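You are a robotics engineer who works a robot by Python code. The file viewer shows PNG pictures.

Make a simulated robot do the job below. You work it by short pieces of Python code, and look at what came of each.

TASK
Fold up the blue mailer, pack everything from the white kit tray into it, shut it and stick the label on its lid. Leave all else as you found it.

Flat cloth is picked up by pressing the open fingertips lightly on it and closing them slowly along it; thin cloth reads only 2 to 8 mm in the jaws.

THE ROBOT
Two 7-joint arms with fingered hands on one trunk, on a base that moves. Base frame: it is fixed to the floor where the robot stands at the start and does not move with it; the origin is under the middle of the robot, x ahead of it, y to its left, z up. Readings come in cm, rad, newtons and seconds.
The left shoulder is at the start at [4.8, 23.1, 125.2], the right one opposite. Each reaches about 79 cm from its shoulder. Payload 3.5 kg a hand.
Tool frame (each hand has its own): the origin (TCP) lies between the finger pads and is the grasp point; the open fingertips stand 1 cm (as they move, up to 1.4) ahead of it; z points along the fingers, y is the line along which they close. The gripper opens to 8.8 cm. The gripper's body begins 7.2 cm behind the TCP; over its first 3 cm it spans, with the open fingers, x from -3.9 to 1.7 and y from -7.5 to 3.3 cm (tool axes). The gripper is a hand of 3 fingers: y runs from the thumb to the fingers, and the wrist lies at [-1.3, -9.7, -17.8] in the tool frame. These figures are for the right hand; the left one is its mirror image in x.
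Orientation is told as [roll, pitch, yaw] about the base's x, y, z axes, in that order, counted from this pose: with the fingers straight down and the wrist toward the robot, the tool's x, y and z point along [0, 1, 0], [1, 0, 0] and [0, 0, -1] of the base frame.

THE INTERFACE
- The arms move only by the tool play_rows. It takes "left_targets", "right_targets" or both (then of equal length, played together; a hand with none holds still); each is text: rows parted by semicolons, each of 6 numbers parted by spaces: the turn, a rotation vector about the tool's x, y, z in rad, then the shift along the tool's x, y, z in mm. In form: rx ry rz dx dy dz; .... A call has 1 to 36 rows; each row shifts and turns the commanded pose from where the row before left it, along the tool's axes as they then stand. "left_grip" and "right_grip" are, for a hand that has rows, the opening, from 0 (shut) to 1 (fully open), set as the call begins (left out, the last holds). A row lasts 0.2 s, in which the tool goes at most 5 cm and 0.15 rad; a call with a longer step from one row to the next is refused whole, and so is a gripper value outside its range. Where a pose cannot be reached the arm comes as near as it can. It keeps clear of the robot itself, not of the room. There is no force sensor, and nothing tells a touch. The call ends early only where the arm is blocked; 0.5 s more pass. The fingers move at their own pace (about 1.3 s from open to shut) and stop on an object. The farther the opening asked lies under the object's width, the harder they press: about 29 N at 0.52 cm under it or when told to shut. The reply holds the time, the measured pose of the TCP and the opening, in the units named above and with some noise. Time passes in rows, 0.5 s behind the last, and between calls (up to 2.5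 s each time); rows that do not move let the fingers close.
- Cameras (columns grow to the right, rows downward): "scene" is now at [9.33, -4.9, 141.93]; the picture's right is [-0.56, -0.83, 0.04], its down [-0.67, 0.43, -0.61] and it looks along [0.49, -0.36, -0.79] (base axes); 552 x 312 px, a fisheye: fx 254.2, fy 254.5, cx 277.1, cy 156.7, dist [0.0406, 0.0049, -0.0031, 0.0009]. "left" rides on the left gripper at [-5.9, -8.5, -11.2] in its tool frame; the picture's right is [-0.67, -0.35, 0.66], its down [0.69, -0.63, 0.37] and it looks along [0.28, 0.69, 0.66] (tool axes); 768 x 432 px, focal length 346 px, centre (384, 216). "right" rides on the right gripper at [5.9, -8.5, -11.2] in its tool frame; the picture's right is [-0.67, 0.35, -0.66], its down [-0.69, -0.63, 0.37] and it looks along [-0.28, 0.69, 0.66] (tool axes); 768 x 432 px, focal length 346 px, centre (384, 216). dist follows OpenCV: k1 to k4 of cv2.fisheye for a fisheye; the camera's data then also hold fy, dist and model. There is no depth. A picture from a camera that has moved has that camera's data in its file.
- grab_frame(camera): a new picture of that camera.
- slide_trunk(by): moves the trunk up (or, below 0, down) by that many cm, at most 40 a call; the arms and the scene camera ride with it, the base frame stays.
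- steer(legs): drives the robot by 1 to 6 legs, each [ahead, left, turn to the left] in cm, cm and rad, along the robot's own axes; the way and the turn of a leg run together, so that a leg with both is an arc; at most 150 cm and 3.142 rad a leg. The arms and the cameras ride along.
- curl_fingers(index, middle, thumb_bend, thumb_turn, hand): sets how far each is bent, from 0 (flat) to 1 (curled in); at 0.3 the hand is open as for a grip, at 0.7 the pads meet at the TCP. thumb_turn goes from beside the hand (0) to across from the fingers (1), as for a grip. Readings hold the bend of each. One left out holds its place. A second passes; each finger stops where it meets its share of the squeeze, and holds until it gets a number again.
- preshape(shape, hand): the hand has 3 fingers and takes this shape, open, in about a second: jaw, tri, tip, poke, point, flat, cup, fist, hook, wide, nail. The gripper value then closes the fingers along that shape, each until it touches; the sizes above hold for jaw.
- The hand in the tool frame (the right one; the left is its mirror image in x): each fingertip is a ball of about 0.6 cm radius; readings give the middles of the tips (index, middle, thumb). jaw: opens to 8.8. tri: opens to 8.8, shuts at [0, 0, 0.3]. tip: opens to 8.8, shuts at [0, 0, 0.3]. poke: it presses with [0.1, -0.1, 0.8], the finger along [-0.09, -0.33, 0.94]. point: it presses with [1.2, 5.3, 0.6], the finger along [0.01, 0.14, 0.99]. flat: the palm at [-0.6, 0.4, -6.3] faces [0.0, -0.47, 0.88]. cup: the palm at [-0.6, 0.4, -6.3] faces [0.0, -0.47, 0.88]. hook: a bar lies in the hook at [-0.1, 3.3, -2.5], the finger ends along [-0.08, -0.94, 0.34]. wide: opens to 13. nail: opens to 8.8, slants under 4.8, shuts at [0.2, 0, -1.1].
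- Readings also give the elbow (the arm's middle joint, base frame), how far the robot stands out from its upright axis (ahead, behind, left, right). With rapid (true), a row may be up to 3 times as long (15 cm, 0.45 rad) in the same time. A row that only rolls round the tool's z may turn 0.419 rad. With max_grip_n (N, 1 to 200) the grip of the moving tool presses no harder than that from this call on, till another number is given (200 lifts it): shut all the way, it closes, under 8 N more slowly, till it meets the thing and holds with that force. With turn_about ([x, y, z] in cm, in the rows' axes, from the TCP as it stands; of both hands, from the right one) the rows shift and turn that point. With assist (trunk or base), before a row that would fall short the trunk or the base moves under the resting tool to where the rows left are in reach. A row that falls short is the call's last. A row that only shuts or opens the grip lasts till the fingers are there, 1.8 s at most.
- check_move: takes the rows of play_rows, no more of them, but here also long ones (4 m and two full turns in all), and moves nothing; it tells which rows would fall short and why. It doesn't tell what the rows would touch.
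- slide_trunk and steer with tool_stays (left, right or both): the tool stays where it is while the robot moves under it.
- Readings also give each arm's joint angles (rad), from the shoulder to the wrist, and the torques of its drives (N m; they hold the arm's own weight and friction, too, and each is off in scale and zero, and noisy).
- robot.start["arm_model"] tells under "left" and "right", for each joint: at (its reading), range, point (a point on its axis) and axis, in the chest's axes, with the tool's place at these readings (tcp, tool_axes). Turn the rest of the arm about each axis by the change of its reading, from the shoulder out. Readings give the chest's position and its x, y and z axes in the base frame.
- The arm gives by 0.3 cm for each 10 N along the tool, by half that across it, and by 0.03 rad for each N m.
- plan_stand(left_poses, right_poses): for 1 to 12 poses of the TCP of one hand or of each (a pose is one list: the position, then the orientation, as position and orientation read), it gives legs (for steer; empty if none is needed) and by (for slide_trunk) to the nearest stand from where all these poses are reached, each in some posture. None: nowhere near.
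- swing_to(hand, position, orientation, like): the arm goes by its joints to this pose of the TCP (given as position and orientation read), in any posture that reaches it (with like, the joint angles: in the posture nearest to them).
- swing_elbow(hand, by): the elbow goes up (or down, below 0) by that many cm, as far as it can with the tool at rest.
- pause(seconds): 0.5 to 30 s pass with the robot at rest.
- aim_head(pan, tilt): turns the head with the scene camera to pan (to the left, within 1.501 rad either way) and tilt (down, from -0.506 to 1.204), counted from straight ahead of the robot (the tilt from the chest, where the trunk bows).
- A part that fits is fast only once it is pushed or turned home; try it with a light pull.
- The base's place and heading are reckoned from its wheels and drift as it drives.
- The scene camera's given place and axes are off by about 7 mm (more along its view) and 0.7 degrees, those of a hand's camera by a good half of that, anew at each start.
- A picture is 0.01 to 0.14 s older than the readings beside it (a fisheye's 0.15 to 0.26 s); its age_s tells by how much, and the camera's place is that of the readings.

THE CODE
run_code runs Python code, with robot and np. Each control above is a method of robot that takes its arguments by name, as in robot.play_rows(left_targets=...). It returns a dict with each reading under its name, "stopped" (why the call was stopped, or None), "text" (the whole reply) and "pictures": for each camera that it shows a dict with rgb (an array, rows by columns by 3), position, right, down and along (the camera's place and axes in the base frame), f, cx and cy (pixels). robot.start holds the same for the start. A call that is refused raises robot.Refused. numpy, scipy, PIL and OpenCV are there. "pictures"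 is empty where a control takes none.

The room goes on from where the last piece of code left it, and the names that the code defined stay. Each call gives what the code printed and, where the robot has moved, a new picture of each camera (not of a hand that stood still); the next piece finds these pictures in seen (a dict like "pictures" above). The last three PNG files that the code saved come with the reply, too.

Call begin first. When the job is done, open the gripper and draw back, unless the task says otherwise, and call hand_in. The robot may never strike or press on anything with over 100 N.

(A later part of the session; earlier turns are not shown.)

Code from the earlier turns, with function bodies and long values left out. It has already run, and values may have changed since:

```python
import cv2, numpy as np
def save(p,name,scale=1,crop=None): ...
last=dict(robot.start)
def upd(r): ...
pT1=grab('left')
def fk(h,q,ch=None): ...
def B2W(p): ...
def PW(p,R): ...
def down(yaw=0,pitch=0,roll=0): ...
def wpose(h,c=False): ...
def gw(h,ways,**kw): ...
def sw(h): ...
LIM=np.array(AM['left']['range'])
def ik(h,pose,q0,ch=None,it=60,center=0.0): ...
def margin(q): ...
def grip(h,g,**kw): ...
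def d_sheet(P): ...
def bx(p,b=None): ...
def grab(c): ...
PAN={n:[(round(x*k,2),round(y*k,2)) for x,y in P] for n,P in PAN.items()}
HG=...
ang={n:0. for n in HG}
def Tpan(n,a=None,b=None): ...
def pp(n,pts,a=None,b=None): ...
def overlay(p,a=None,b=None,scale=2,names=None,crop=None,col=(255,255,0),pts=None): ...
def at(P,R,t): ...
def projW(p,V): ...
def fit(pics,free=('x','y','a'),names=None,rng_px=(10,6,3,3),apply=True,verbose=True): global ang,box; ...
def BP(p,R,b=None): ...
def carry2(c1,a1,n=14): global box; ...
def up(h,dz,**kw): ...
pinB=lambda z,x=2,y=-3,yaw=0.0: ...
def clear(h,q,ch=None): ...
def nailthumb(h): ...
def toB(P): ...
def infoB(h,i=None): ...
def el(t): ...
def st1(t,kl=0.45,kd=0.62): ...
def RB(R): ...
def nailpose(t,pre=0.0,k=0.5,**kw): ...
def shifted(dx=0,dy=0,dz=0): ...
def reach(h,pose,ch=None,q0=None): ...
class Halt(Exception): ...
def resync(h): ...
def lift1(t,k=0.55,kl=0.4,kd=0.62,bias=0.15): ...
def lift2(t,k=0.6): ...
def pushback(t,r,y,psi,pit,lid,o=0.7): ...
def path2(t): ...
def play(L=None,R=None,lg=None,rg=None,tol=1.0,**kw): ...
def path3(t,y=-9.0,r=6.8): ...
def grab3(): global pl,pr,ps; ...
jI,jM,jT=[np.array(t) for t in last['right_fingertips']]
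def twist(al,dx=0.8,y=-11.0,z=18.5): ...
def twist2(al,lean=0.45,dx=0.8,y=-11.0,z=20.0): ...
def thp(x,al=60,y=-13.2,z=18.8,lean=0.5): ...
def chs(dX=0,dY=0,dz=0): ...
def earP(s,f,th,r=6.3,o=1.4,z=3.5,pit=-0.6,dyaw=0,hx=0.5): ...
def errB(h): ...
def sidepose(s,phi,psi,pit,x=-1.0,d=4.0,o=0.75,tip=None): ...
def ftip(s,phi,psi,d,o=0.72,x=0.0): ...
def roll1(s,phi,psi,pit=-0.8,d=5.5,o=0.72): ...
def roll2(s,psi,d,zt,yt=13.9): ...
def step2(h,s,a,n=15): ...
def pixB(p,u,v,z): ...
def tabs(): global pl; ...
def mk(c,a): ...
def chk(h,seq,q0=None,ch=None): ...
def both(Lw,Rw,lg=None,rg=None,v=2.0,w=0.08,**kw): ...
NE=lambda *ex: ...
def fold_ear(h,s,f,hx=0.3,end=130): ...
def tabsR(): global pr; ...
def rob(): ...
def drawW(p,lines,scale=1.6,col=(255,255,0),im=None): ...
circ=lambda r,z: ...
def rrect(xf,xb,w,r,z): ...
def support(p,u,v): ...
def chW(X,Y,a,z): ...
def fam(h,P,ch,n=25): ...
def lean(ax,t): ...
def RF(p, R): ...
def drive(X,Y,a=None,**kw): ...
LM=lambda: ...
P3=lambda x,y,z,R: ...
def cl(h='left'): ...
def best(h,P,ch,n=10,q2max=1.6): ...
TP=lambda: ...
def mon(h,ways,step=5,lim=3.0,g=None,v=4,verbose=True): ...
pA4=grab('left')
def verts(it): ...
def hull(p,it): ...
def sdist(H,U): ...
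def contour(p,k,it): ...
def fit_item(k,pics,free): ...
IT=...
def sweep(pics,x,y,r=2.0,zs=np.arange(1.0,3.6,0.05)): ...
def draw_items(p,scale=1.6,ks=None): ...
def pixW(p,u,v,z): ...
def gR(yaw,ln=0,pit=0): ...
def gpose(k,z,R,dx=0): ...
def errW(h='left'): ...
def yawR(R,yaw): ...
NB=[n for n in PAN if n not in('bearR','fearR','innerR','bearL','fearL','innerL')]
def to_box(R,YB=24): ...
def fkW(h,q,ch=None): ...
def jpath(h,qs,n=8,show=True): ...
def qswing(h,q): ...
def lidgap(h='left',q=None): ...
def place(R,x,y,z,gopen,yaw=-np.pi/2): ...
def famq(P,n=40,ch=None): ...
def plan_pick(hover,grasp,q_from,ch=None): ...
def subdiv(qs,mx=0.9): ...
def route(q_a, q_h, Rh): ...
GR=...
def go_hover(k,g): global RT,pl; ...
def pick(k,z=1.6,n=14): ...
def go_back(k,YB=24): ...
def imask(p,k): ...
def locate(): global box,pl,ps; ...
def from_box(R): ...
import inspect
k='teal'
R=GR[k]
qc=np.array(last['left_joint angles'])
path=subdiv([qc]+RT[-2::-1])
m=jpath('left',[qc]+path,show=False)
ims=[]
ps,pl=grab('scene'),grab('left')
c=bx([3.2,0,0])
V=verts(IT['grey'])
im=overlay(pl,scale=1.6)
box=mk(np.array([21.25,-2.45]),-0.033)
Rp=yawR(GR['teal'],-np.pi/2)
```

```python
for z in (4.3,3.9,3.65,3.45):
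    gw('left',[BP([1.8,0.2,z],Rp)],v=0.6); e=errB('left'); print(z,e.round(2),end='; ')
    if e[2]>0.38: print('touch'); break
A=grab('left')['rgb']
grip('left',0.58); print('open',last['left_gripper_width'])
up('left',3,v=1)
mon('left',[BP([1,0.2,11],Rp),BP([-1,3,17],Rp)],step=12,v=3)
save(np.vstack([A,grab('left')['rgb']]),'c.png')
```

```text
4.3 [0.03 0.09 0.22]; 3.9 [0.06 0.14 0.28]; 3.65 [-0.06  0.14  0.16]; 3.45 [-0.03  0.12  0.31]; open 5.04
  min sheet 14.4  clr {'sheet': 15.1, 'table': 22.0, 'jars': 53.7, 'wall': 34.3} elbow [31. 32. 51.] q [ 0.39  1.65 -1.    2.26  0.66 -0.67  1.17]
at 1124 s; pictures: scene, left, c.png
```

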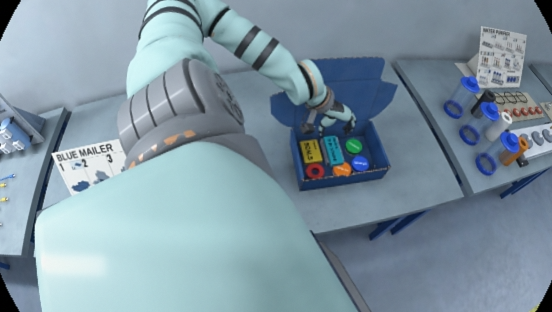

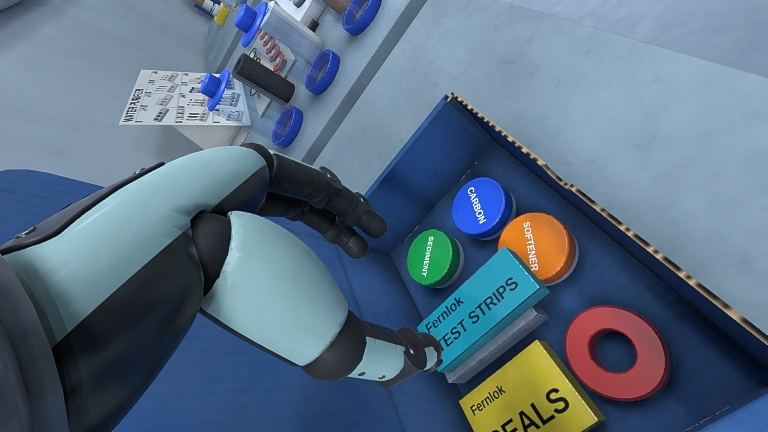

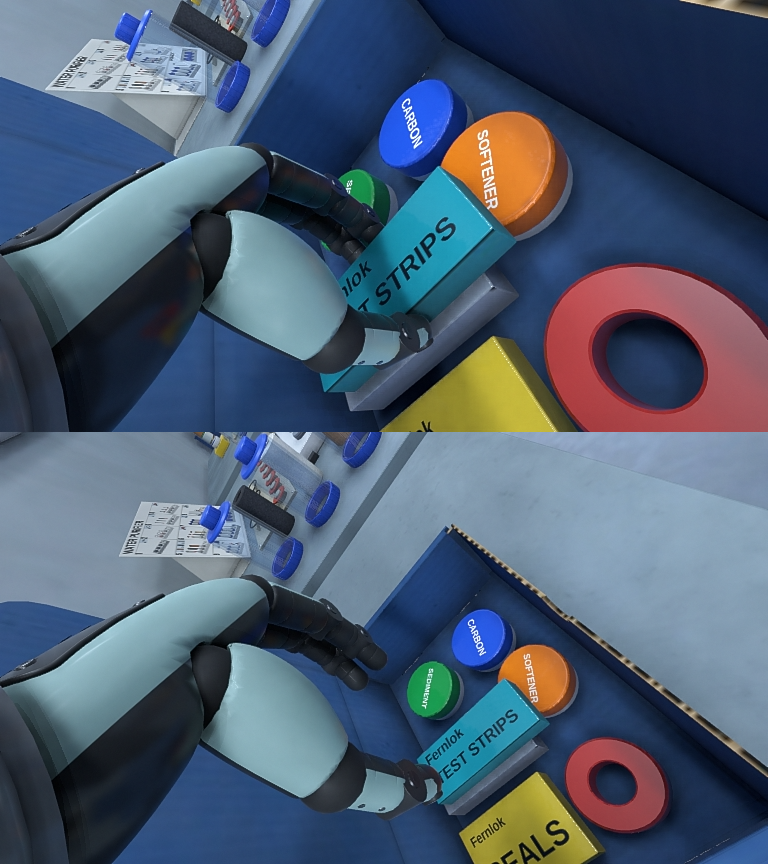

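```python
pics={k:v for k,v in globals().items() if isinstance(v,dict) and 'rgb' in v}
print(list(pics))
for k,p in pics.items():
    try:
        uv=projW(p,np.array([[30,70,1],[30,44,1],[62,70,1],[62,44,1.]]))
        print(k,p['rgb'].shape,B2W(np.array(p['position'])).round(0),np.round(uv[0] if isinstance(uv,tuple) else uv).tolist())
    except Exception as e: print(k,e)
```

```text
['sA', 'sB', 'L0', 'R0p', 'pL', 'pL2', 'pL3', 'pD1', 'pT1', 'pT2', 'sM', 'pl', 'pr', 'ps', 'sMc', 'seen_pr', 'T1', 'T2', 'pB1', 'pB2', 'pA1', 'pA2', 'pA3', 'pA4']
sA (312, 552, 3) [-28.  52.  62.] [[240.0, 142.0], [317.0, 144.0], [253.0, 88.0], [314.0, 89.0]]
sB (312, 552, 3) [-29.  56.  64.] [[357.0, 192.0], [430.0, 223.0], [385.0, 144.0], [443.0, 165.0]]
L0 (432, 768, 3) [-5. 31. 44.] [[316.0, 416.0], [402.0, 292.0], [266.0, 302.0], [325.0, 211.0]]
R0p (432, 768, 3) [-28.  16.  31.] [[-219.0, -518.0], [119.0, -196.0], [54.0, -412.0], [231.0, -213.0]]
pL (432, 768, 3) [-8. 52. 32.] [[350.0, 225.0], [477.0, 87.0], [307.0, 131.0], [387.0, 30.0]]
pL2 (432, 768, 3) [-1. 63. 36.] [[444.0, 197.0], [612.0, 40.0], [372.0, 99.0], [471.0, -14.0]]
pL3 (432, 768, 3) [-4. 47. 41.] [[372.0, 292.0], [486.0, 169.0], [319.0, 189.0], [393.0, 97.0]]
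pD1 (432, 768, 3) [-5. 87. 35.] [[650.0, -2.0], [1020.0, -281.0], [520.0, -75.0], [698.0, -251.0]]
pT1 (432, 768, 3) [28. 62. 51.] [[628.0, 419.0], [937.0, 295.0], [490.0, 212.0], [641.0, 101.0]]
pT2 (432, 768, 3) [24. 50. 52.] [[529.0, 444.0], [719.0, 315.0], [419.0, 264.0], [523.0, 163.0]]
sM (312, 552, 3) [-27.   1.  62.] [[97.0, 136.0], [154.0, 134.0], [127.0, 85.0], [178.0, 80.0]]
pl (432, 768, 3) [14.  9. 28.] [[-133.0, -731.0], [-2453.0, -5198.0], [3.0, -2368.0], [494.0, 3215.0]]
pr (432, 768, 3) [-34. -60.   7.] [[642.0, 268.0], [664.0, 309.0], [696.0, 347.0], [731.0, 407.0]]
ps (312, 552, 3) [-16.  21.  68.] [[117.0, 169.0], [186.0, 158.0], [132.0, 102.0], [190.0, 91.0]]
sMc (312, 552, 3) [-27.   0.  61.] [[93.0, 135.0], [150.0, 133.0], [123.0, 83.0], [174.0, 78.0]]
seen_pr (432, 768, 3) [ 20. -34.   8.] [[157.0, -249.0], [170.0, -212.0], [301.0, -81.0], [333.0, -30.0]]
T1 (432, 768, 3) [28. 62. 51.] [[626.0, 420.0], [937.0, 296.0], [489.0, 212.0], [641.0, 100.0]]
T2 (432, 768, 3) [24. 50. 52.] [[527.0, 445.0], [718.0, 316.0], [417.0, 264.0], [522.0, 162.0]]
pB1 (432, 768, 3) [-34. -60.   7.] [[642.0, 268.0], [664.0, 309.0], [696.0, 347.0], [731.0, 407.0]]
pB2 (432, 768, 3) [-64. -50.  -3.] [[448.0, 81.0], [478.0, 116.0], [481.0, 125.0], [509.0, 159.0]]
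pA1 (432, 768, 3) [26. 52. 46.] [[685.0, 658.0], [659.0, 313.0], [381.0, 481.0], [411.0, 294.0]]
pA2 (432, 768, 3) [34. 60. 33.] [[854.0, 675.0], [780.0, 168.0], [367.0, 423.0], [413.0, 204.0]]
pA3 (432, 768, 3) [40. 71. 31.] [[1081.0, 497.0], [996.0, -23.0], [425.0, 307.0], [481.0, 96.0]]
pA4 (432, 768, 3) [32. 70. 29.] [[768.0, 430.0], [845.0, 5.0], [369.0, 271.0], [441.0, 82.0]]
at 1124 s; pictures: none, as the robot has not moved
```

```python
save(np.vstack([pT1['rgb'],pA4['rgb']]),'a.png')
print(PAN.keys()); 
for k in PAN: print(k,PAN[k] if not hasattr(PAN[k],'shape') else PAN[k].round(2).tolist())
print(HG); print(ang)
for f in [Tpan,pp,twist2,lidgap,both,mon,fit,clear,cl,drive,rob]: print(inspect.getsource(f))
```

```text
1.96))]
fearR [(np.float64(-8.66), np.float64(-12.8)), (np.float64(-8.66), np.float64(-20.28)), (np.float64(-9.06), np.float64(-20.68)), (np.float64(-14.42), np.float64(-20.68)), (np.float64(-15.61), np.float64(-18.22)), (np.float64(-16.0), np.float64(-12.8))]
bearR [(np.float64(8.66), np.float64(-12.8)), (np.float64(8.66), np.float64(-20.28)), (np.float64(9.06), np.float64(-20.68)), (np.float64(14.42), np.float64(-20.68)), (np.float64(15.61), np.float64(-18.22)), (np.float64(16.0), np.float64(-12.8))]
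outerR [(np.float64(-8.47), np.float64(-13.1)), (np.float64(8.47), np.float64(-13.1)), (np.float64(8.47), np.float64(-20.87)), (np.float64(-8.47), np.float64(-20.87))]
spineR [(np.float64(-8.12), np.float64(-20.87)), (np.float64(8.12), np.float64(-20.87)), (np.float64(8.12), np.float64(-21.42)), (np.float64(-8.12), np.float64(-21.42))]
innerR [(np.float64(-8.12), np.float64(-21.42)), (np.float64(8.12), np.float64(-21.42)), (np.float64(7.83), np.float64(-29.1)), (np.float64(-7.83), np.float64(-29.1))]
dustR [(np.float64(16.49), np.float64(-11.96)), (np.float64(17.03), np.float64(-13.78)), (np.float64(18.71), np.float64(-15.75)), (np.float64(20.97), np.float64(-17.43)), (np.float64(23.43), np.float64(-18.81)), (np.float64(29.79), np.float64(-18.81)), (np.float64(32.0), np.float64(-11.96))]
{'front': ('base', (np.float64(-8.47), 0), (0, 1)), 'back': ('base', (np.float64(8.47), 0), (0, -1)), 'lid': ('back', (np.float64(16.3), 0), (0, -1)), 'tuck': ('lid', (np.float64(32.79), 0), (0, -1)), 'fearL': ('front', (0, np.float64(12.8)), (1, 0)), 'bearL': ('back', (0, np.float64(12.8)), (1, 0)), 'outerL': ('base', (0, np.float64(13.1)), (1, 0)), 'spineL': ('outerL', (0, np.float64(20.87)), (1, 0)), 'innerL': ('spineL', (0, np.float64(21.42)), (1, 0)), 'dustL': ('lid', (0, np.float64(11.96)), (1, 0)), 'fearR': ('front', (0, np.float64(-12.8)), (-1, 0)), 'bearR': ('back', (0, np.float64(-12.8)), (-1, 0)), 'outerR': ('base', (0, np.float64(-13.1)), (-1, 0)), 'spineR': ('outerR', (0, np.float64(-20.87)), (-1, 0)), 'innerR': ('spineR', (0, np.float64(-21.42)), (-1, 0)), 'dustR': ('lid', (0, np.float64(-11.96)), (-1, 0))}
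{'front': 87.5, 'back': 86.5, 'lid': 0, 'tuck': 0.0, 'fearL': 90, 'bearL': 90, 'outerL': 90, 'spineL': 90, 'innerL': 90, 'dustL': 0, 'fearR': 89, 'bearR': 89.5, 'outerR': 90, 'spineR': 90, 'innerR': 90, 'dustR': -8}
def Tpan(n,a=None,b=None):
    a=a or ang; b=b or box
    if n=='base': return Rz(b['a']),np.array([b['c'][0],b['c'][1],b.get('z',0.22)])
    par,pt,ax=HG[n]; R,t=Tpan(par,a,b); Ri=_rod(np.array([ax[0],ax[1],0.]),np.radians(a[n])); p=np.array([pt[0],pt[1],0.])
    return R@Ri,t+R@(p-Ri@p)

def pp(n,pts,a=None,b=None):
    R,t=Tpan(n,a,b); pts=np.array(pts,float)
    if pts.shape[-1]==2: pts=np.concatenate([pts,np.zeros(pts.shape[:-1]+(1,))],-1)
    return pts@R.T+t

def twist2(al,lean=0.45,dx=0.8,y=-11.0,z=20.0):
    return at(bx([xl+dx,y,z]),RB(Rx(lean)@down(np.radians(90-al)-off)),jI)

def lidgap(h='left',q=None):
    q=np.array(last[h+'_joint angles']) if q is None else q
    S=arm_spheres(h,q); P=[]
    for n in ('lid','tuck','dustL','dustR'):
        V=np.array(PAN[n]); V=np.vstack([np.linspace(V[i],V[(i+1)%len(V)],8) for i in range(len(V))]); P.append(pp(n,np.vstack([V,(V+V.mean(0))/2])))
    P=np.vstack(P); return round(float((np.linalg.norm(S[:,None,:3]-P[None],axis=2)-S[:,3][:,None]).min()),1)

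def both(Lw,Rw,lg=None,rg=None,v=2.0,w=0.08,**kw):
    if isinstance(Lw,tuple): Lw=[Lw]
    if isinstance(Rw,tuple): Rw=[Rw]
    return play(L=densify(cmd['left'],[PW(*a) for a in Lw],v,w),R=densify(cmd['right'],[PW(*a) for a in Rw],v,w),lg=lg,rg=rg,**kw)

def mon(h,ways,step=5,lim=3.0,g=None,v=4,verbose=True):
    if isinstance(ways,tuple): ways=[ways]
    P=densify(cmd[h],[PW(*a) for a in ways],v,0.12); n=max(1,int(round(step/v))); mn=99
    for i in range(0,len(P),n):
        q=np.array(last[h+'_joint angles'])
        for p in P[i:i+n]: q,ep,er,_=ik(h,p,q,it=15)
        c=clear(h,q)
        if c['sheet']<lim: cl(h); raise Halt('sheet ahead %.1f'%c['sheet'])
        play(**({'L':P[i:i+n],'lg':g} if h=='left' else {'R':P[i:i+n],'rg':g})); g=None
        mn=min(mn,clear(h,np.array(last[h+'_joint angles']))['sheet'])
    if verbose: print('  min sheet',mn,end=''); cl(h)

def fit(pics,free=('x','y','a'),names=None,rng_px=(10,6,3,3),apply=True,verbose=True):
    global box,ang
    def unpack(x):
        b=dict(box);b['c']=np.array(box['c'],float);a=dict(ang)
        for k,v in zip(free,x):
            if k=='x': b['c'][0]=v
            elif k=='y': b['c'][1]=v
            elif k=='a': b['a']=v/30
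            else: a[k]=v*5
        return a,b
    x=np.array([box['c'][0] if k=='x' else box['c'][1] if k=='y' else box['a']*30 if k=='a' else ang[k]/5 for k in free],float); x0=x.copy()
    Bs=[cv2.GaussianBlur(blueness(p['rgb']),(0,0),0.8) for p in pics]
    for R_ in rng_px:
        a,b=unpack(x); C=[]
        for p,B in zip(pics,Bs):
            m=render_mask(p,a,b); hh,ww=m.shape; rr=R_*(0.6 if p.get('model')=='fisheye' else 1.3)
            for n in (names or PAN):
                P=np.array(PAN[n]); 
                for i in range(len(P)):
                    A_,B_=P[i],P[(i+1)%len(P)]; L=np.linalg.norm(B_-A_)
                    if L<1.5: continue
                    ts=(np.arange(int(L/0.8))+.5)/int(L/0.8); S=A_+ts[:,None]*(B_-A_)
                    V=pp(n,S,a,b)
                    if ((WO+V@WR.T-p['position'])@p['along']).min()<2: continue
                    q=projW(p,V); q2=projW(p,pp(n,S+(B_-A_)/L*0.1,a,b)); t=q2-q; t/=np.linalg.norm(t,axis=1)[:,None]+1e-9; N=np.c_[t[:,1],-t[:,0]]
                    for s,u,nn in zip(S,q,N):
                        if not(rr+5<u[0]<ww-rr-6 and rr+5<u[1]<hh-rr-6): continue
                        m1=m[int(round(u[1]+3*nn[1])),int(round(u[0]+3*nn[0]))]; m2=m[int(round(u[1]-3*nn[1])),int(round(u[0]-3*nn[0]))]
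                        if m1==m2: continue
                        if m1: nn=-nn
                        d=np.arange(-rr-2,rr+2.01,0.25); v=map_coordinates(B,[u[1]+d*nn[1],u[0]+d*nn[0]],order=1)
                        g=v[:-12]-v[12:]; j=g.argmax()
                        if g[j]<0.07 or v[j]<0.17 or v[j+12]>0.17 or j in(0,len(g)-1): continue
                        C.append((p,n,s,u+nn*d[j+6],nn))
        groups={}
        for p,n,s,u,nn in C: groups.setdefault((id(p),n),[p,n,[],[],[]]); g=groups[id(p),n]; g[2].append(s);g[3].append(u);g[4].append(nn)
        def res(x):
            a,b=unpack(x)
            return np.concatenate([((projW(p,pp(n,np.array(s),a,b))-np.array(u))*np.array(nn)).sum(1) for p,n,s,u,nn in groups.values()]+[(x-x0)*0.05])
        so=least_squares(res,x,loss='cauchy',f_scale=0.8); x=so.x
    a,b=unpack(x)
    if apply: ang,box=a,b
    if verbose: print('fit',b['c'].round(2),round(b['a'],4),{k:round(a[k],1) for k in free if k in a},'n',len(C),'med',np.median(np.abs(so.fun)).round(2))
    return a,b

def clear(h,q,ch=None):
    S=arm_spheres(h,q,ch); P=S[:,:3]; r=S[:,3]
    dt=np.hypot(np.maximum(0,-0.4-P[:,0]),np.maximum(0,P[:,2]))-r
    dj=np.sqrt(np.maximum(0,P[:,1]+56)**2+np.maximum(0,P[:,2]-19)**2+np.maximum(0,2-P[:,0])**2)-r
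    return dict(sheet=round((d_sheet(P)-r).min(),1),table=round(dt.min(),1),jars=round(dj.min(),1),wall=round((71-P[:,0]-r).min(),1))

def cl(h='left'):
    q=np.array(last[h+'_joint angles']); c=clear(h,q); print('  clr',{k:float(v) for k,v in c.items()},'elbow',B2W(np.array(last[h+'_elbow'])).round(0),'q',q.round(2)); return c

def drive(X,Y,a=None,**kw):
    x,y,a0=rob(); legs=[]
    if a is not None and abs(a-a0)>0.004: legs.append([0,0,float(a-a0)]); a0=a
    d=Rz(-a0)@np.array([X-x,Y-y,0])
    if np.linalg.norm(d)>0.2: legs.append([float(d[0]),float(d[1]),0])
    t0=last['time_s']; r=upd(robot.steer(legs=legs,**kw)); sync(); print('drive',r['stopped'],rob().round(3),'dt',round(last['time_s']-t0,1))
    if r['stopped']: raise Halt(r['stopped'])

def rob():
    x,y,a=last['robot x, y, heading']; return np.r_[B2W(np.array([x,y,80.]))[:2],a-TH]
at 1124 s; pictures: a.png
```

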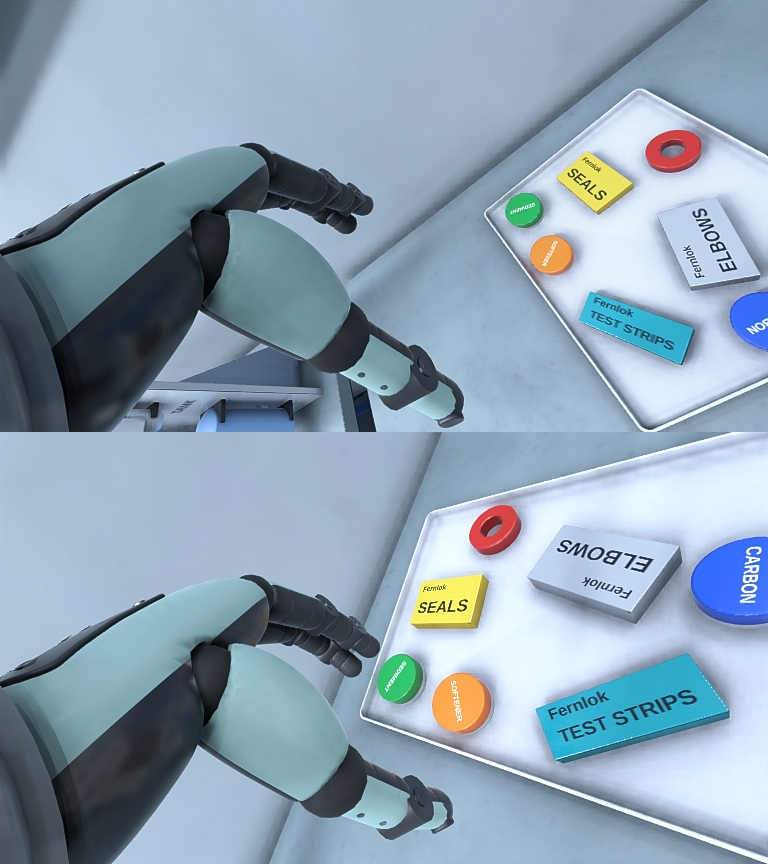

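```python
for k in ('front','back','lid','tuck','dustL'): print(k,np.round(np.array(PAN[k],float),2).tolist())
print(jI)
```

```text
front [[-8.47, -12.8], [-8.47, 12.8], [-16.15, 12.8], [-16.15, -12.8]]
back [[8.47, -12.8], [8.47, 12.8], [16.3, 12.8], [16.3, -12.8]]
lid [[16.3, -11.96], [16.3, 11.96], [32.79, 11.96], [32.79, -11.96]]
tuck [[32.79, 11.47], [38.01, 11.47], [38.99, 11.22], [39.73, 10.49], [39.98, 9.5], [39.98, -9.5], [39.73, -10.49], [38.99, -11.22], [38.01, -11.47], [32.79, -11.47]]
dustL [[16.49, 11.96], [17.03, 13.78], [18.71, 15.75], [20.97, 17.43], [23.43, 18.81], [29.79, 18.81], [32.0, 11.96]]
[0.47 3.3  0.44]
at 1124 s; pictures: none, as the robot has not moved
```

```python
mon('left',[BP([-2,-2,30],gR(-1.45,0.05)),BP([-3,-8,37],gR(-1.3,0.1))],step=14)
drive(-57,2,-1.26)
print(LIM.round(2).tolist())
for h in ('left','right'): print(h,np.round(last[h+'_joint angles'],2),wpose(h)[0].round(1)); cl(h)
print(last['robot x, y, heading'],[k for k in last if 'left' not in k and 'right' not in k])
```

```text
min sheet 20.3  clr {'sheet': 20.7, 'table': 41.9, 'jars': 49.0, 'wall': 34.3} elbow [30. 24. 54.] q [ 1.08  1.52 -0.9   2.22  1.57 -1.49  1.39]
drive None [-56.965   1.96   -1.261] dt 3.0
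[[-1.15, 2.97], [-0.4, 2.57], [-2.57, 2.57], [0.03, 2.51], [-2.86, 2.86], [-2.86, 2.86], [-3.0, 3.0]]
left [ 1.08  1.52 -0.9   2.22  1.57 -1.49  1.39] [-15.8 -30.6  37.1]
  clr {'sheet': 40.9, 'table': 44.7, 'jars': 37.0, 'wall': 68.3} elbow [-3.  3. 54.] q [ 1.08  1.52 -0.9   2.22  1.57 -1.49  1.39]
right [-0.92  1.41 -0.34  1.96  0.43  0.4   0.07] [-91.2 -21.7   6.6]
  clr {'sheet': 99.7, 'table': 87.9, 'jars': 95.2, 'wall': 144.5} elbow [-109.   -5.   48.] q [-0.92  1.41 -0.34  1.96  0.43  0.4   0.07]
[-3.44, -52.86, -0.986] ['stopped', 'text', 'time_s', 'robot x, y, heading', 'stands out', 'chest position', 'chest axes', 'head pan, tilt', 'pictures', 'arm_model', 'taken']
at 1130 s; pictures: scene, right, left
```

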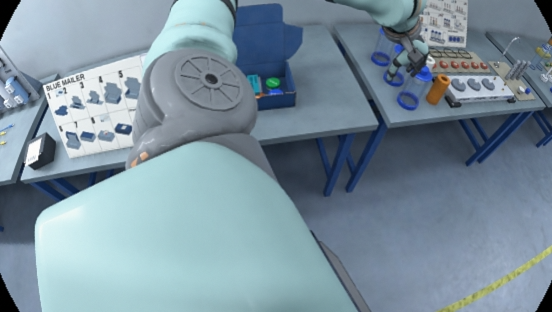

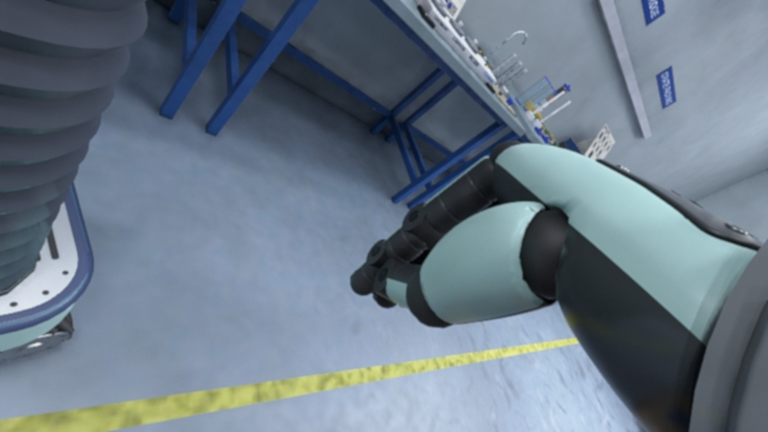

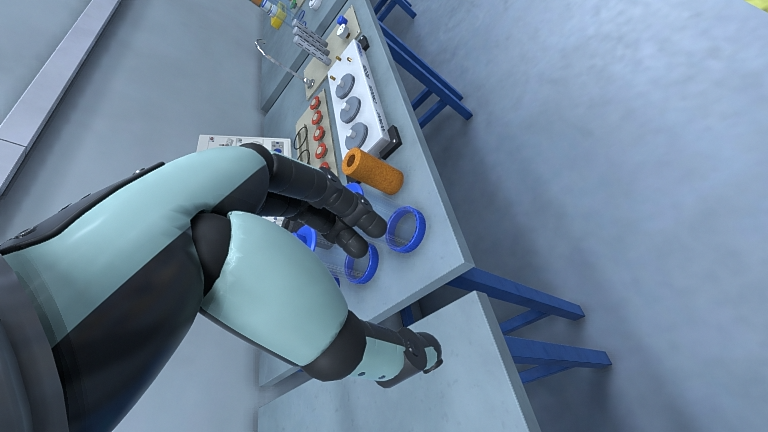

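```python
drive(-57,2,-0.03)
upd(robot.aim_head(pan=-0.1,tilt=0.85))
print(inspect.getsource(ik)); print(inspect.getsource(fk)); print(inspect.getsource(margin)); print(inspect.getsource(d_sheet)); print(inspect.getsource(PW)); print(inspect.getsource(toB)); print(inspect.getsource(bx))
print(last['chest position'],last['stands out'])
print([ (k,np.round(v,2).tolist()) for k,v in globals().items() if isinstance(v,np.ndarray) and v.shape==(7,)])
```

```text
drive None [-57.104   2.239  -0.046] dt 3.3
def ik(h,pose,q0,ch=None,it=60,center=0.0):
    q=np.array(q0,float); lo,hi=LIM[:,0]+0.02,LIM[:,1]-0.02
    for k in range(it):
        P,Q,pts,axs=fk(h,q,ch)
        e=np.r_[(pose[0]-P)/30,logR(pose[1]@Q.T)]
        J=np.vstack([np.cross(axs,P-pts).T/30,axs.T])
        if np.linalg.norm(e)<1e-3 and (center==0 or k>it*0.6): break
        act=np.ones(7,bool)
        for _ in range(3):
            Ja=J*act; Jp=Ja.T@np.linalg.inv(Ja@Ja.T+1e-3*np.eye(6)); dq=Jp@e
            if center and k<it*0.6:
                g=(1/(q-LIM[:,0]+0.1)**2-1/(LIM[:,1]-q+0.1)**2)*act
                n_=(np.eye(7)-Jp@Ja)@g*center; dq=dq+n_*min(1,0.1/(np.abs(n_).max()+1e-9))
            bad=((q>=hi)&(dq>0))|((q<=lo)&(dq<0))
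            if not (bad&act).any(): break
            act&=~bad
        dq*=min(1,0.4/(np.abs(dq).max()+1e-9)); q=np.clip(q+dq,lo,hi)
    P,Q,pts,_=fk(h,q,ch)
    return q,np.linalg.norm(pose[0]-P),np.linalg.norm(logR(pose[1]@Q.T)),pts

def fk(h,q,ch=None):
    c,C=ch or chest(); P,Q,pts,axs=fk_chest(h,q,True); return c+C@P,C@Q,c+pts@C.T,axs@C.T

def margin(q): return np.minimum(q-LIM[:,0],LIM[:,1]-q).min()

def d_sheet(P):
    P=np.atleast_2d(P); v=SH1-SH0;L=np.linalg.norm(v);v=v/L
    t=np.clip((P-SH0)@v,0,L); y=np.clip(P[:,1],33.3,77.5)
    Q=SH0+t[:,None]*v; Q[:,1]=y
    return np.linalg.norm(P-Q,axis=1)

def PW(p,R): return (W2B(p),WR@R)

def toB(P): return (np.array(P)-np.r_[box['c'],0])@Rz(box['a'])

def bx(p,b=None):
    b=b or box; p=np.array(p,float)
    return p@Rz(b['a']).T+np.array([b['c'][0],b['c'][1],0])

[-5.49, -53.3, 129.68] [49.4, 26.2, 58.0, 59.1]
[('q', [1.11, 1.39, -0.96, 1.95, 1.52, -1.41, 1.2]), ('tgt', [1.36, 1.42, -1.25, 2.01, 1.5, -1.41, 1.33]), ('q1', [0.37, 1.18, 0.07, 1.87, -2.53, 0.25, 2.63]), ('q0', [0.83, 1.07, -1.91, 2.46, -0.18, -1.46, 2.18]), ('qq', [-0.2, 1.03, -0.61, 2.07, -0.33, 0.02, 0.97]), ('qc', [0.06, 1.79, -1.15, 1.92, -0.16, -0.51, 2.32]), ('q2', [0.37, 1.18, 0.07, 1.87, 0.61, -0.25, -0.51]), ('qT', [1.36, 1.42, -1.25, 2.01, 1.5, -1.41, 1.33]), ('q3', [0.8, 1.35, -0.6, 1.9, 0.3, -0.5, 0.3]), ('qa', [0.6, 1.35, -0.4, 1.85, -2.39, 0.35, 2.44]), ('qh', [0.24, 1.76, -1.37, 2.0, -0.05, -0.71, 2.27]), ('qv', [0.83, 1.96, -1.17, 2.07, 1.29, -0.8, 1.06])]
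at 1135 s; pictures: scene, right, left
```

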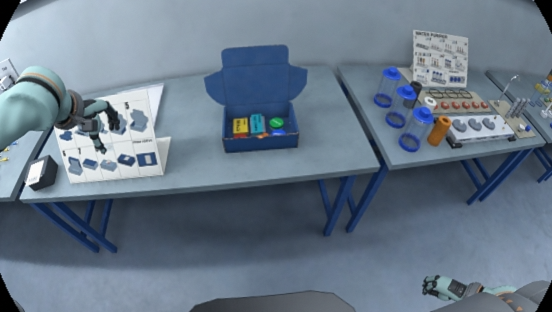

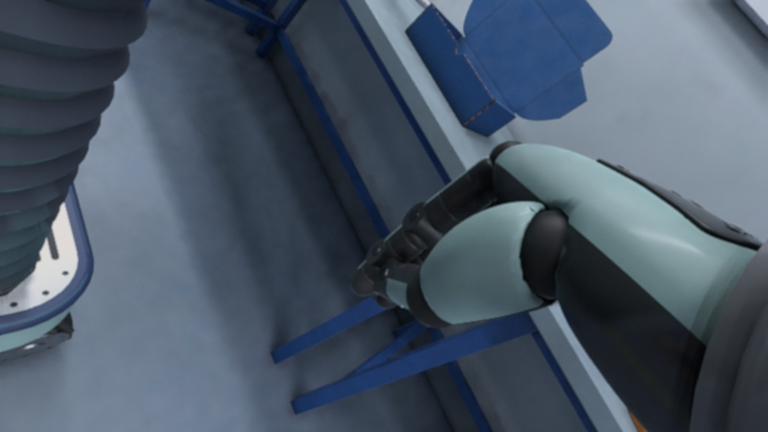

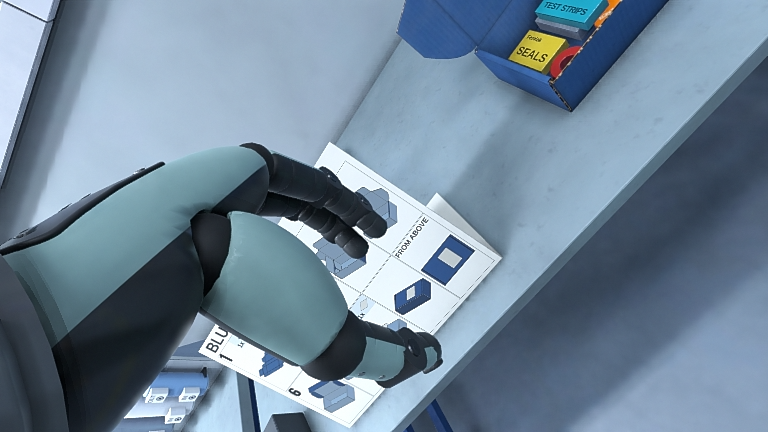

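```python
def A_(**k): a=dict(ang); a.update(k); return a
SG={'right':-1,'left':1}
def Rtool(y,z):
    y=np.array(y,float); y/=np.linalg.norm(y); z=np.array(z,float); z-=y*(z@y); z/=np.linalg.norm(z); return np.c_[np.cross(y,z),y,z]
def hand_sph(h,P,R,w):
    m=1 if h=='right' else -1; S=[]
    def chain(pts):
        for a,b in zip(pts[:-1],pts[1:]):
            for t in np.linspace(0,1,4): S.append(np.array(a)+(np.array(b)-np.array(a))*t)
    for x0,x1 in((0.5,1.0),(-0.9,-1.4)):
        chain([(x0,w/2+0.55,0.3,0.6),(x0,0.42*w+1.7,-1.8,0.75),(x1,0.25*w+3.0,-4.4,0.95),(x1,1.9,-8.5,1.3)])
    chain([(0,-w/2-0.6,0.2,0.65),(0,-0.4*w-1.4,-2.5,0.9),(0,-0.17*w-2.8,-6.3,1.5),(-0.3,-5,-10,2.4)])
    S+= [np.array(s) for s in [(-1,-0.5,-9,2.5),(-1,-3,-10,2.8),(-1,-6,-13,3.8),(5.9,-8.5,-11.2,2.5),(-1.3,-9.7,-17.8,4.8)]]
    S=np.array(S,float); S[:,0]*=m; return np.c_[P+S[:,:3]@R.T,S[:,3]]
def pan_dist(n,P,a,b=None):
    R,t=Tpan(n,a,b); L=(P-t)@R; poly=np.array(PAN[n],np.float32)
    d=np.array([max(0,-cv2.pointPolygonTest(poly,(float(p[0]),float(p[1])),True)) for p in L]); return np.hypot(d,L[:,2])-0.14
def gaps(h,pose,w,a,b=None,names=('lid','tuck','dustL','dustR','front','back','outerL','outerR','innerL','innerR'),lim=2.0):
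    S=hand_sph(h,pose[0],pose[1],w); o={}
    for n in names:
        d=pan_dist(n,S[:,:3],a,b)-S[:,3]; 
        if d.min()<lim: o[n]=(round(float(d.min()),1),int(d.argmin()))
    tz=(S[:,2]-S[:,3]).min()
    if tz<3: o['table']=round(float(tz),1)
    return o
def tuckP(h,th,al,y0,phi=0,lid=0,d=5.4,b=None):
    P=pp('tuck',[32.79+d,y0],A_(tuck=th,lid=lid),b); R,_=Tpan('tuck',A_(tuck=al,lid=lid),b)
    return P,R@Rtool([0,0,-1],[-np.cos(phi),-SG[h]*np.sin(phi),0])
def flapP(h,th,al,phi=0.4,lid=0,s=10.3,d=5.4,b=None,dn=0):
    n='dustR' if h=='right' else 'dustL'; sg=SG[h]
    P=pp(n,[16.3+s,sg*(11.96+d),dn],A_(**{n:th,'lid':lid}),b); R,_=Tpan(n,A_(**{n:al,'lid':lid}),b)
    return P,R@Rtool([0,0,-1],[-np.sin(phi),-sg*np.cos(phi),0])
QS={'left':np.array([0.5,1.0,-0.6,1.8,0.0,-0.5,0.3]),'right':np.array([0.5,1.0,-0.6,1.8,0.0,-0.5,0.3])}
def scan(h,poses,ch,q0=None,show=True):
    q=QS[h] if q0 is None else q0; out=[]
    for i,p in enumerate(poses):
        q,ep,er,pts=ik(h,PW(*p),q,ch,it=80 if i==0 else 30,center=0.05); out.append(q)
        if show: print('   e%.1f m%.2f'%(ep,margin(q)),q.round(2),{k:float(v) for k,v in clear(h,q,ch).items() if k!='wall'},'elb',B2W(pts[3]).round(0))
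    return out
b1=mk(np.array([19.0,-12.0]),-0.03)
for X,zc in((-38,125),):
    ch=chW(X,-10.3,-0.03,zc)
    for h in('right','left'):
        print(h,'tuck'); scan(h,[tuckP(h,t,min(t,90),SG[h]*5,0.35,b=b1) for t in(0,30,60,90,110)],ch)
        print(h,'flap'); scan(h,[flapP(h,t,min(t,65),0.45,b=b1) for t in(0,20,40,65,100)],ch)
```

```text
right tuck
   e0.0 m0.81 [ 1.36  0.41 -0.71  0.9   1.35 -1.37  1.12] {'sheet': 48.5, 'table': 34.2, 'jars': 23.6} elb [ -5. -37.  41.]
   e0.0 m0.97 [ 1.03  0.56 -0.75  1.53  0.63 -1.08  1.43] {'sheet': 47.3, 'table': 28.4, 'jars': 15.5} elb [ -9. -44.  33.]
   e0.0 m0.81 [ 0.68  0.41 -0.64  1.61 -0.46 -0.66  1.61] {'sheet': 46.8, 'table': 21.6, 'jars': 16.7} elb [-16. -43.  24.]
   e0.0 m0.13 [ 0.75  0.41 -0.97  1.21 -1.54 -1.08  2.87] {'sheet': 46.0, 'table': 10.6, 'jars': 16.5} elb [-15. -42.  24.]
   e0.0 m0.06 [ 0.76  0.38 -1.    1.12 -1.55 -1.14  2.95] {'sheet': 45.9, 'table': 8.8, 'jars': 17.0} elb [-14. -41.  24.]
right flap
   e0.0 m0.54 [ 0.95  0.38  0.03  0.58  1.8  -1.18  0.26] {'sheet': 67.7, 'table': 19.1, 'jars': 6.5} elb [-10. -42.  30.]
   e0.0 m0.93 [ 0.65  0.53 -0.33  1.25  1.26 -0.66  1.03] {'sheet': 64.1, 'table': 19.3, 'jars': 9.5} elb [-17. -47.  25.]
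   e0.0 m0.77 [ 0.51  0.36 -0.27  1.54  0.4  -0.85  1.84] {'sheet': 59.4, 'table': 19.4, 'jars': 15.0} elb [-20. -43.  21.]
   e0.0 m0.48 [ 0.49  0.08 -0.28  1.58 -0.21 -1.24  2.4 ] {'sheet': 52.8, 'table': 19.0, 'jars': 23.7} elb [-21. -35.  19.]
   e0.0 m0.43 [ 0.51  0.03 -0.33  1.56 -0.25 -1.28  2.46] {'sheet': 49.6, 'table': 19.1, 'jars': 25.8} elb [-20. -33.  19.]
left tuck
   e0.0 m0.81 [ 1.36  0.4  -0.71  0.89  1.34 -1.37  1.13] {'sheet': 27.0, 'table': 34.2, 'jars': 50.4} elb [-3. 15. 41.]
   e0.0 m0.96 [ 1.04  0.56 -0.76  1.53  0.63 -1.08  1.43] {'sheet': 23.1, 'table': 27.9, 'jars': 48.2} elb [-7. 22. 33.]
   e0.0 m0.81 [ 0.68  0.41 -0.65  1.61 -0.46 -0.67  1.62] {'sheet': 24.6, 'table': 21.1, 'jars': 45.8} elb [-14.  21.  24.]
   e0.0 m0.14 [ 0.75  0.4  -0.97  1.2  -1.54 -1.08  2.86] {'sheet': 23.6, 'table': 10.6, 'jars': 45.1} elb [-13.  20.  24.]
   e0.0 m0.06 [ 0.76  0.37 -1.    1.11 -1.55 -1.14  2.94] {'sheet': 23.6, 'table': 8.8, 'jars': 45.0} elb [-13.  19.  24.]
left flap
   e0.0 m0.56 [ 0.94  0.38  0.01  0.59  1.8  -1.16  0.27] {'sheet': 5.9, 'table': 19.1, 'jars': 65.2} elb [-8. 20. 30.]
   e0.0 m0.94 [ 0.65  0.53 -0.34  1.26  1.24 -0.65  1.05] {'sheet': 11.3, 'table': 19.3, 'jars': 63.5} elb [-14.  25.  25.]
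   e0.0 m0.76 [ 0.51  0.36 -0.27  1.54  0.39 -0.86  1.85] {'sheet': 19.1, 'table': 19.1, 'jars': 58.9} elb [-18.  22.  21.]
   e0.0 m0.48 [ 0.49  0.07 -0.29  1.58 -0.21 -1.24  2.4 ] {'sheet': 24.9, 'table': 18.6, 'jars': 51.9} elb [-19.  13.  19.]
   e0.0 m0.43 [ 0.51  0.03 -0.34  1.55 -0.26 -1.29  2.47] {'sheet': 28.1, 'table': 18.8, 'jars': 48.7} elb [-19.  12.  19.]
at 1135 s; pictures: none, as the robot has not moved
```

```python
for X,zc in((-33,125),(-33,118)):
    ch=chW(X,-10.3,-0.03,zc)
    for phi,y0 in((0,-5),(-0.3,-3),(0.7,-7)):
        print(X,zc,'phi',phi); scan('right',[tuckP('right',t,min(t,85),y0,phi,b=b1) for t in(0,30,60,85,108)],ch)
for t in(0,30,60,85,108): print(t,gaps('right',tuckP('right',t,min(t,85),-5,0,b=b1),0.3,A_(tuck=t),b1))
```

```text
-33 125 phi 0
   e0.0 m0.85 [ 1.4   0.45 -0.88  1.17  1.34 -1.73  1.4 ] {'sheet': 44.1, 'table': 34.6, 'jars': 23.4} elb [  0. -38.  42.]
   e0.0 m0.79 [ 1.11  0.55 -0.91  1.72  0.67 -1.67  1.69] {'sheet': 43.0, 'table': 28.9, 'jars': 15.0} elb [ -3. -43.  35.]
   e0.0 m0.71 [ 0.78  0.46 -0.94  1.8  -0.29 -1.42  1.79] {'sheet': 42.4, 'table': 21.0, 'jars': 12.1} elb [ -9. -43.  26.]
   e0.0 m0.75 [ 0.63  0.35 -0.96  1.51 -1.12 -1.31  2.25] {'sheet': 41.8, 'table': 12.8, 'jars': 15.2} elb [-13. -41.  21.]
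   e0.0 m0.69 [ 0.6   0.31 -0.94  1.43 -1.21 -1.29  2.32] {'sheet': 41.7, 'table': 10.7, 'jars': 16.4} elb [-13. -40.  21.]
-33 125 phi -0.3
   e0.0 m0.66 [ 1.51  0.26 -0.95  0.95  1.26 -1.91  1.37] {'sheet': 38.6, 'table': 34.3, 'jars': 28.9} elb [  1. -31.  44.]
   e0.0 m0.78 [ 1.25  0.37 -1.03  1.54  0.73 -2.    1.78] {'sheet': 37.6, 'table': 30.6, 'jars': 20.1} elb [ -1. -37.  37.]
   e0.0 m0.69 [ 0.91  0.29 -1.04  1.61 -0.18 -1.84  1.85] {'sheet': 37.1, 'table': 21.4, 'jars': 16.1} elb [ -6. -37.  27.]
   e0.0 m0.56 [ 0.74  0.16 -1.03  1.31 -0.91 -1.71  2.2 ] {'sheet': 36.7, 'table': 12.8, 'jars': 19.0} elb [-10. -34.  22.]
   e0.0 m0.52 [ 0.7   0.11 -0.99  1.22 -1.01 -1.67  2.25] {'sheet': 36.7, 'table': 10.6, 'jars': 20.4} elb [-11. -33.  21.]
-33 125 phi 0.7
   e0.0 m1.07 [ 1.11  0.67 -0.69  1.35  1.48 -1.15  1.27] {'sheet': 54.6, 'table': 30.8, 'jars': 14.8} elb [ -4. -47.  37.]
   e0.0 m0.79 [ 0.79  0.7  -0.62  1.73  0.75 -0.74  1.29] {'sheet': 53.6, 'table': 25.0, 'jars': 10.8} elb [ -9. -50.  30.]
   e0.0 m0.79 [ 0.47  0.46 -0.45  1.72  0.02 -0.16  1.03] {'sheet': 53.1, 'table': 19.1, 'jars': 14.0} elb [-16. -46.  21.]
   e0.0 m0.69 [ 0.4   0.29 -0.37  1.43 -0.13  0.59  0.4 ] {'sheet': 52.5, 'table': 12.1, 'jars': 16.1} elb [-18. -41.  18.]
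   e0.0 m0.75 [ 0.44  0.35 -0.48  1.35  0.06  0.68  0.21] {'sheet': 52.4, 'table': 9.9, 'jars': 15.2} elb [-17. -42.  19.]
-33 118 phi 0
   e0.0 m0.95 [ 1.6   0.55 -0.94  1.22  1.56 -1.84  1.49] {'sheet': 44.1, 'table': 34.2, 'jars': 21.3} elb [  2. -39.  40.]
   e0.0 m0.71 [ 1.35  0.66 -0.93  1.81  0.93 -1.81  1.8 ] {'sheet': 43.0, 'table': 27.8, 'jars': 13.1} elb [  0. -44.  34.]
   e0.0 m0.54 [ 0.96  0.54 -0.91  1.97 -0.03 -1.62  1.76] {'sheet': 42.4, 'table': 16.6, 'jars': 8.0} elb [ -5. -44.  22.]
   e0.0 m0.75 [ 0.74  0.45 -0.95  1.77 -0.89 -1.36  2.02] {'sheet': 41.8, 'table': 12.7, 'jars': 11.3} elb [ -9. -43.  16.]
   e0.0 m0.80 [ 0.67  0.39 -0.9   1.71 -1.02 -1.28  2.04] {'sheet': 41.7, 'table': 10.7, 'jars': 13.3} elb [-11. -42.  15.]
-33 118 phi -0.3
   e0.0 m0.76 [ 1.71  0.36 -1.03  1.02  1.51 -2.02  1.46] {'sheet': 38.6, 'table': 34.3, 'jars': 26.8} elb [  2. -32.  42.]
   e0.0 m0.74 [ 1.54  0.51 -1.13  1.63  1.08 -2.13  1.95] {'sheet': 37.6, 'table': 31.0, 'jars': 19.7} elb [  2. -38.  37.]
   e0.0 m0.73 [ 1.09  0.36 -1.02  1.78  0.06 -2.04  1.83] {'sheet': 37.1, 'table': 17.4, 'jars': 13.1} elb [ -2. -38.  23.]
   e0.0 m0.66 [ 0.86  0.26 -1.03  1.58 -0.75 -1.77  2.  ] {'sheet': 36.7, 'table': 12.3, 'jars': 15.3} elb [ -7. -37.  17.]
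   e0.0 m0.61 [ 0.78  0.21 -0.97  1.52 -0.89 -1.67  2.  ] {'sheet': 36.7, 'table': 10.6, 'jars': 17.0} elb [ -9. -36.  15.]
-33 118 phi 0.7
   e0.0 m1.08 [ 1.26  0.76 -0.66  1.44  1.59 -1.29  1.4 ] {'sheet': 54.6, 'table': 27.2, 'jars': 10.8} elb [ -2. -48.  33.]
   e0.0 m0.67 [ 0.94  0.79 -0.57  1.85  0.89 -0.92  1.42] {'sheet': 53.6, 'table': 20.9, 'jars': 6.1} elb [ -6. -51.  26.]
   e0.0 m0.60 [ 0.6   0.59 -0.45  1.91  0.11 -0.41  1.2 ] {'sheet': 53.1, 'table': 14.7, 'jars': 10.6} elb [-13. -48.  17.]
   e0.0 m0.72 [ 0.44  0.32 -0.3   1.69 -0.24  0.3   0.69] {'sheet': 52.5, 'table': 10.2, 'jars': 15.4} elb [-17. -42.  11.]
   e0.0 m0.74 [ 0.44  0.34 -0.35  1.64 -0.07  0.38  0.48] {'sheet': 52.4, 'table': 9.0, 'jars': 15.1} elb [-17. -43.  11.]
0 {'tuck': (-0.0, 12)}
30 {'tuck': (-0.0, 24)}
60 {'tuck': (-0.0, 0)}
85 {'tuck': (-0.0, 0)}
108 {'tuck': (-0.4, 26)}
at 1135 s; pictures: none, as the robot has not moved
```

```python
def acrossP(h,th,lid,phi=0.5,s=11.5,al=5.0,b=None,dy=2.6,out=0,back=0):
    sg=SG[h]; t=np.radians(th); Rl,tl=Tpan('lid',A_(lid=lid),b)
    T=np.array([16.3+s,sg*(11.96+al*np.cos(t)+0.8*np.sin(t)+out),al*np.sin(t)-0.8*np.cos(t)-back])
    y=np.array([0,-sg*dy,-5.85]); sep=np.linalg.norm(y); y/=sep
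    z0=np.array([0,-sg*abs(y[2]),abs(y[1])]); R=Rtool(y,z0*np.cos(phi)+np.array([-np.sin(phi),0,0]))
    P=T-R@np.array([0,-sep/2,0.25]); return Rl@P+tl,Rl@R
WA=np.hypot(2.6,5.85)-1.15; print(WA)
b1=mk(np.array([18.0,-12.5]),-0.03); ch=chW(-33,-11,-0.03,125)
for h in('right','left'):
    print(h,'flap'); qs=scan(h,[flapP(h,t,min(t,65),0.45,b=b1) for t in(0,20,40,65,100)],ch)
    print(h,'across'); scan(h,[acrossP(h,t,l,b=b1) for t,l in((50,0),(97,0),(97,25),(97,50))],ch,qs[0])
for t in(0,20,40,65,85,100): print(t,gaps('right',flapP('right',t,min(t,65),0.45,b=b1),0.3,A_(dustR=t,tuck=68),b1))
for t,l in((50,0),(70,0),(97,0),(97,25),(97,50)): print(t,l,gaps('right',acrossP('right',t,l,b=b1),WA,A_(dustR=t,tuck=68,lid=l),b1))
ch=chW(-35,-6,-0.03,125)
for h in('right','left'):
    print(h,'wall'); scan(h,[BP([-8.6,SG[h]*9.3,z],down(0),b) for z,b in((18,box),(5.2,box),(5.2,b1))],ch)
```

```text
5.251757571167468
right flap
   e0.0 m0.96 [ 0.66  0.56 -0.27  1.13  1.89 -0.99  0.51] {'sheet': 68.3, 'table': 19.1, 'jars': 6.0} elb [-11. -49.  26.]
   e0.0 m0.95 [ 0.5   0.69 -0.44  1.57  1.07 -0.6   1.37] {'sheet': 64.7, 'table': 19.3, 'jars': 7.3} elb [-16. -52.  25.]
   e0.0 m0.71 [ 0.34  0.39 -0.28  1.8   0.37 -0.95  1.93] {'sheet': 60.0, 'table': 18.7, 'jars': 13.9} elb [-20. -45.  19.]
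   e0.0 m0.48 [ 0.31  0.08 -0.34  1.83 -0.21 -1.34  2.4 ] {'sheet': 53.4, 'table': 18.1, 'jars': 23.0} elb [-21. -36.  16.]
   e0.0 m0.43 [ 0.34  0.03 -0.4   1.8  -0.26 -1.38  2.46] {'sheet': 50.3, 'table': 18.2, 'jars': 25.0} elb [-20. -34.  17.]
right across
   e0.0 m0.45 [ 1.03  0.34  0.2   0.49  1.84 -1.71  0.25] {'sheet': 64.6, 'table': 20.6, 'jars': 7.3} elb [ -3. -41.  32.]
   e0.0 m0.72 [ 0.88  0.32  0.03  0.8   1.91 -1.61  0.4 ] {'sheet': 60.7, 'table': 20.7, 'jars': 10.3} elb [ -6. -41.  28.]
   e0.0 m0.79 [ 0.56  0.39 -0.11  1.28  1.96 -1.27  0.01] {'sheet': 59.9, 'table': 18.1, 'jars': 8.6} elb [-13. -45.  22.]
   e0.0 m0.74 [ 0.35  0.33 -0.1   1.39  2.1  -1.13 -0.64] {'sheet': 59.6, 'table': 12.5, 'jars': 8.4} elb [-19. -44.  18.]
left flap
   e0.0 m0.97 [ 0.67  0.57 -0.28  1.14  1.89 -0.98  0.52] {'sheet': 6.4, 'table': 19.1, 'jars': 64.7} elb [-9. 26. 26.]
   e0.0 m0.94 [ 0.51  0.69 -0.45  1.57  1.05 -0.6   1.38] {'sheet': 12.1, 'table': 19.3, 'jars': 63.1} elb [-14.  29.  25.]
   e0.0 m0.71 [ 0.34  0.39 -0.29  1.8   0.37 -0.96  1.94] {'sheet': 19.9, 'table': 18.1, 'jars': 58.4} elb [-18.  23.  19.]
   e0.0 m0.48 [ 0.32  0.08 -0.35  1.82 -0.21 -1.34  2.4 ] {'sheet': 25.3, 'table': 17.6, 'jars': 51.4} elb [-19.  13.  16.]
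   e0.0 m0.43 [ 0.34  0.03 -0.41  1.79 -0.27 -1.39  2.46] {'sheet': 28.5, 'table': 17.7, 'jars': 48.2} elb [-19.  12.  17.]
left across
   e0.0 m0.47 [ 1.02  0.34  0.18  0.51  1.85 -1.7   0.26] {'sheet': 8.4, 'table': 20.6, 'jars': 60.7} elb [-2. 17. 32.]
   e0.0 m0.72 [ 0.88  0.32  0.01  0.81  1.91 -1.6   0.4 ] {'sheet': 11.1, 'table': 20.7, 'jars': 57.1} elb [-4. 18. 28.]
   e0.0 m0.79 [ 0.56  0.39 -0.13  1.29  1.96 -1.26  0.01] {'sheet': 10.5, 'table': 18.0, 'jars': 57.3} elb [-11.  22.  22.]
   e0.0 m0.74 [ 0.35  0.34 -0.11  1.4   2.09 -1.12 -0.63] {'sheet': 10.7, 'table': 12.5, 'jars': 57.4} elb [-17.  22.  18.]
0 {'dustR': (-0.0, 12)}
20 {'dustR': (-0.0, 12)}
40 {'dustR': (-0.0, 12)}
65 {'dustR': (-0.0, 0)}
85 {'dustR': (-0.2, 0)}
100 {'dustR': (-0.5, 26)}
50 0 {'lid': (1.8, 0), 'dustR': (0.0, 24)}
70 0 {'lid': (0.5, 0), 'dustR': (0.1, 24)}
97 0 {'lid': (-0.1, 0), 'dustR': (0.1, 24)}
97 25 {'lid': (-0.1, 0), 'dustR': (0.1, 24)}
97 50 {'lid': (-0.1, 0), 'dustR': (0.1, 24)}
right wall
   e0.0 m0.65 [ 0.94  0.49 -0.93  1.86  1.08 -2.01  1.88] {'sheet': 39.0, 'table': 22.8, 'jars': 16.6} elb [ -8. -39.  30.]
   e0.0 m0.81 [ 0.75  0.4  -1.03  1.62  0.67 -1.61  1.7 ] {'sheet': 37.1, 'table': 10.0, 'jars': 17.7} elb [-12. -37.  24.]
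   e0.0 m0.64 [ 0.55  0.68 -0.91  1.88  0.67 -1.53  1.58] {'sheet': 47.6, 'table': 10.0, 'jars': 16.4} elb [-17. -46.  24.]
left wall
   e0.0 m0.50 [ 0.77  0.75 -0.78  2.01  1.09 -1.86  1.66] {'sheet': 21.3, 'table': 22.8, 'jars': 55.9} elb [-10.  34.  30.]
   e0.0 m0.75 [ 0.59  0.63 -0.87  1.77  0.68 -1.48  1.49] {'sheet': 19.6, 'table': 10.0, 'jars': 55.0} elb [-14.  32.  24.]
   e0.0 m0.78 [ 0.63  0.37 -0.96  1.72  0.61 -1.71  1.67] {'sheet': 21.7, 'table': 10.0, 'jars': 44.9} elb [-13.  24.  22.]
at 1135 s; pictures: none, as the robot has not moved
```

```python
qR=np.array([0.85,0.62,-0.85,1.95,1.08,-1.93,1.77]); qL=qR.copy()
for h,qt in(('left',qL),('right',qR)):
    qc=np.array(last[h+'_joint angles']); m=jpath(h,[qc,qt]); assert m['table']>5 and m['sheet']>6 and m['jars']>6
for h,qt in(('left',qL),('right',qR)):
    qc=np.array(last[h+'_joint angles'])
    for q in subdiv([qc,qt],0.85): qswing(h,q)
    sw(h)
```

```text
{'sheet': 29.7, 'table': 30.2, 'jars': 62.8, 'wall': 75.5, 'tcp_sheet': 29.5}
[[-12.0, 29.5, 37.2, -1.0], [-9.7, 25.3, 33.6, -1.0], [-8.4, 20.4, 30.2, -1.0], [-8.0, 15.0, 27.1, -1.0], [-8.6, 9.3, 24.6, -1.0]]
{'sheet': 48.3, 'table': 20.2, 'jars': 34.7, 'wall': 77.0, 'tcp_sheet': 49.1}
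[[-46.4, -38.3, 6.8, -1.0], [-35.5, -34.7, 3.4, -1.0], [-24.3, -27.0, 5.0, -1.0], [-15.1, -17.7, 12.4, -1.0], [-9.4, -9.1, 24.6, -1.0]]
left W [-8.59  9.21 24.88] rpy [-0.019 -0.037 -0.043] err [ 0.05 -0.13  0.02] ang 0.002 w 5.09 bend [0.46, 0.47, 0.47, 1.0] q [ 0.85  0.62 -0.84  1.96  1.09 -1.95  1.78]
right W [-9.29 -9.18 24.58] rpy [ 0.02  -0.036 -0.049] err [-0.01 -0.05  0.  ] ang 0.007 w 0.01 bend [0.73, 0.72, 0.74, 1.0] q [ 0.83  0.6  -0.83  1.96  1.08 -1.96  1.77]
at 1142 s; pictures: scene, right, left
```

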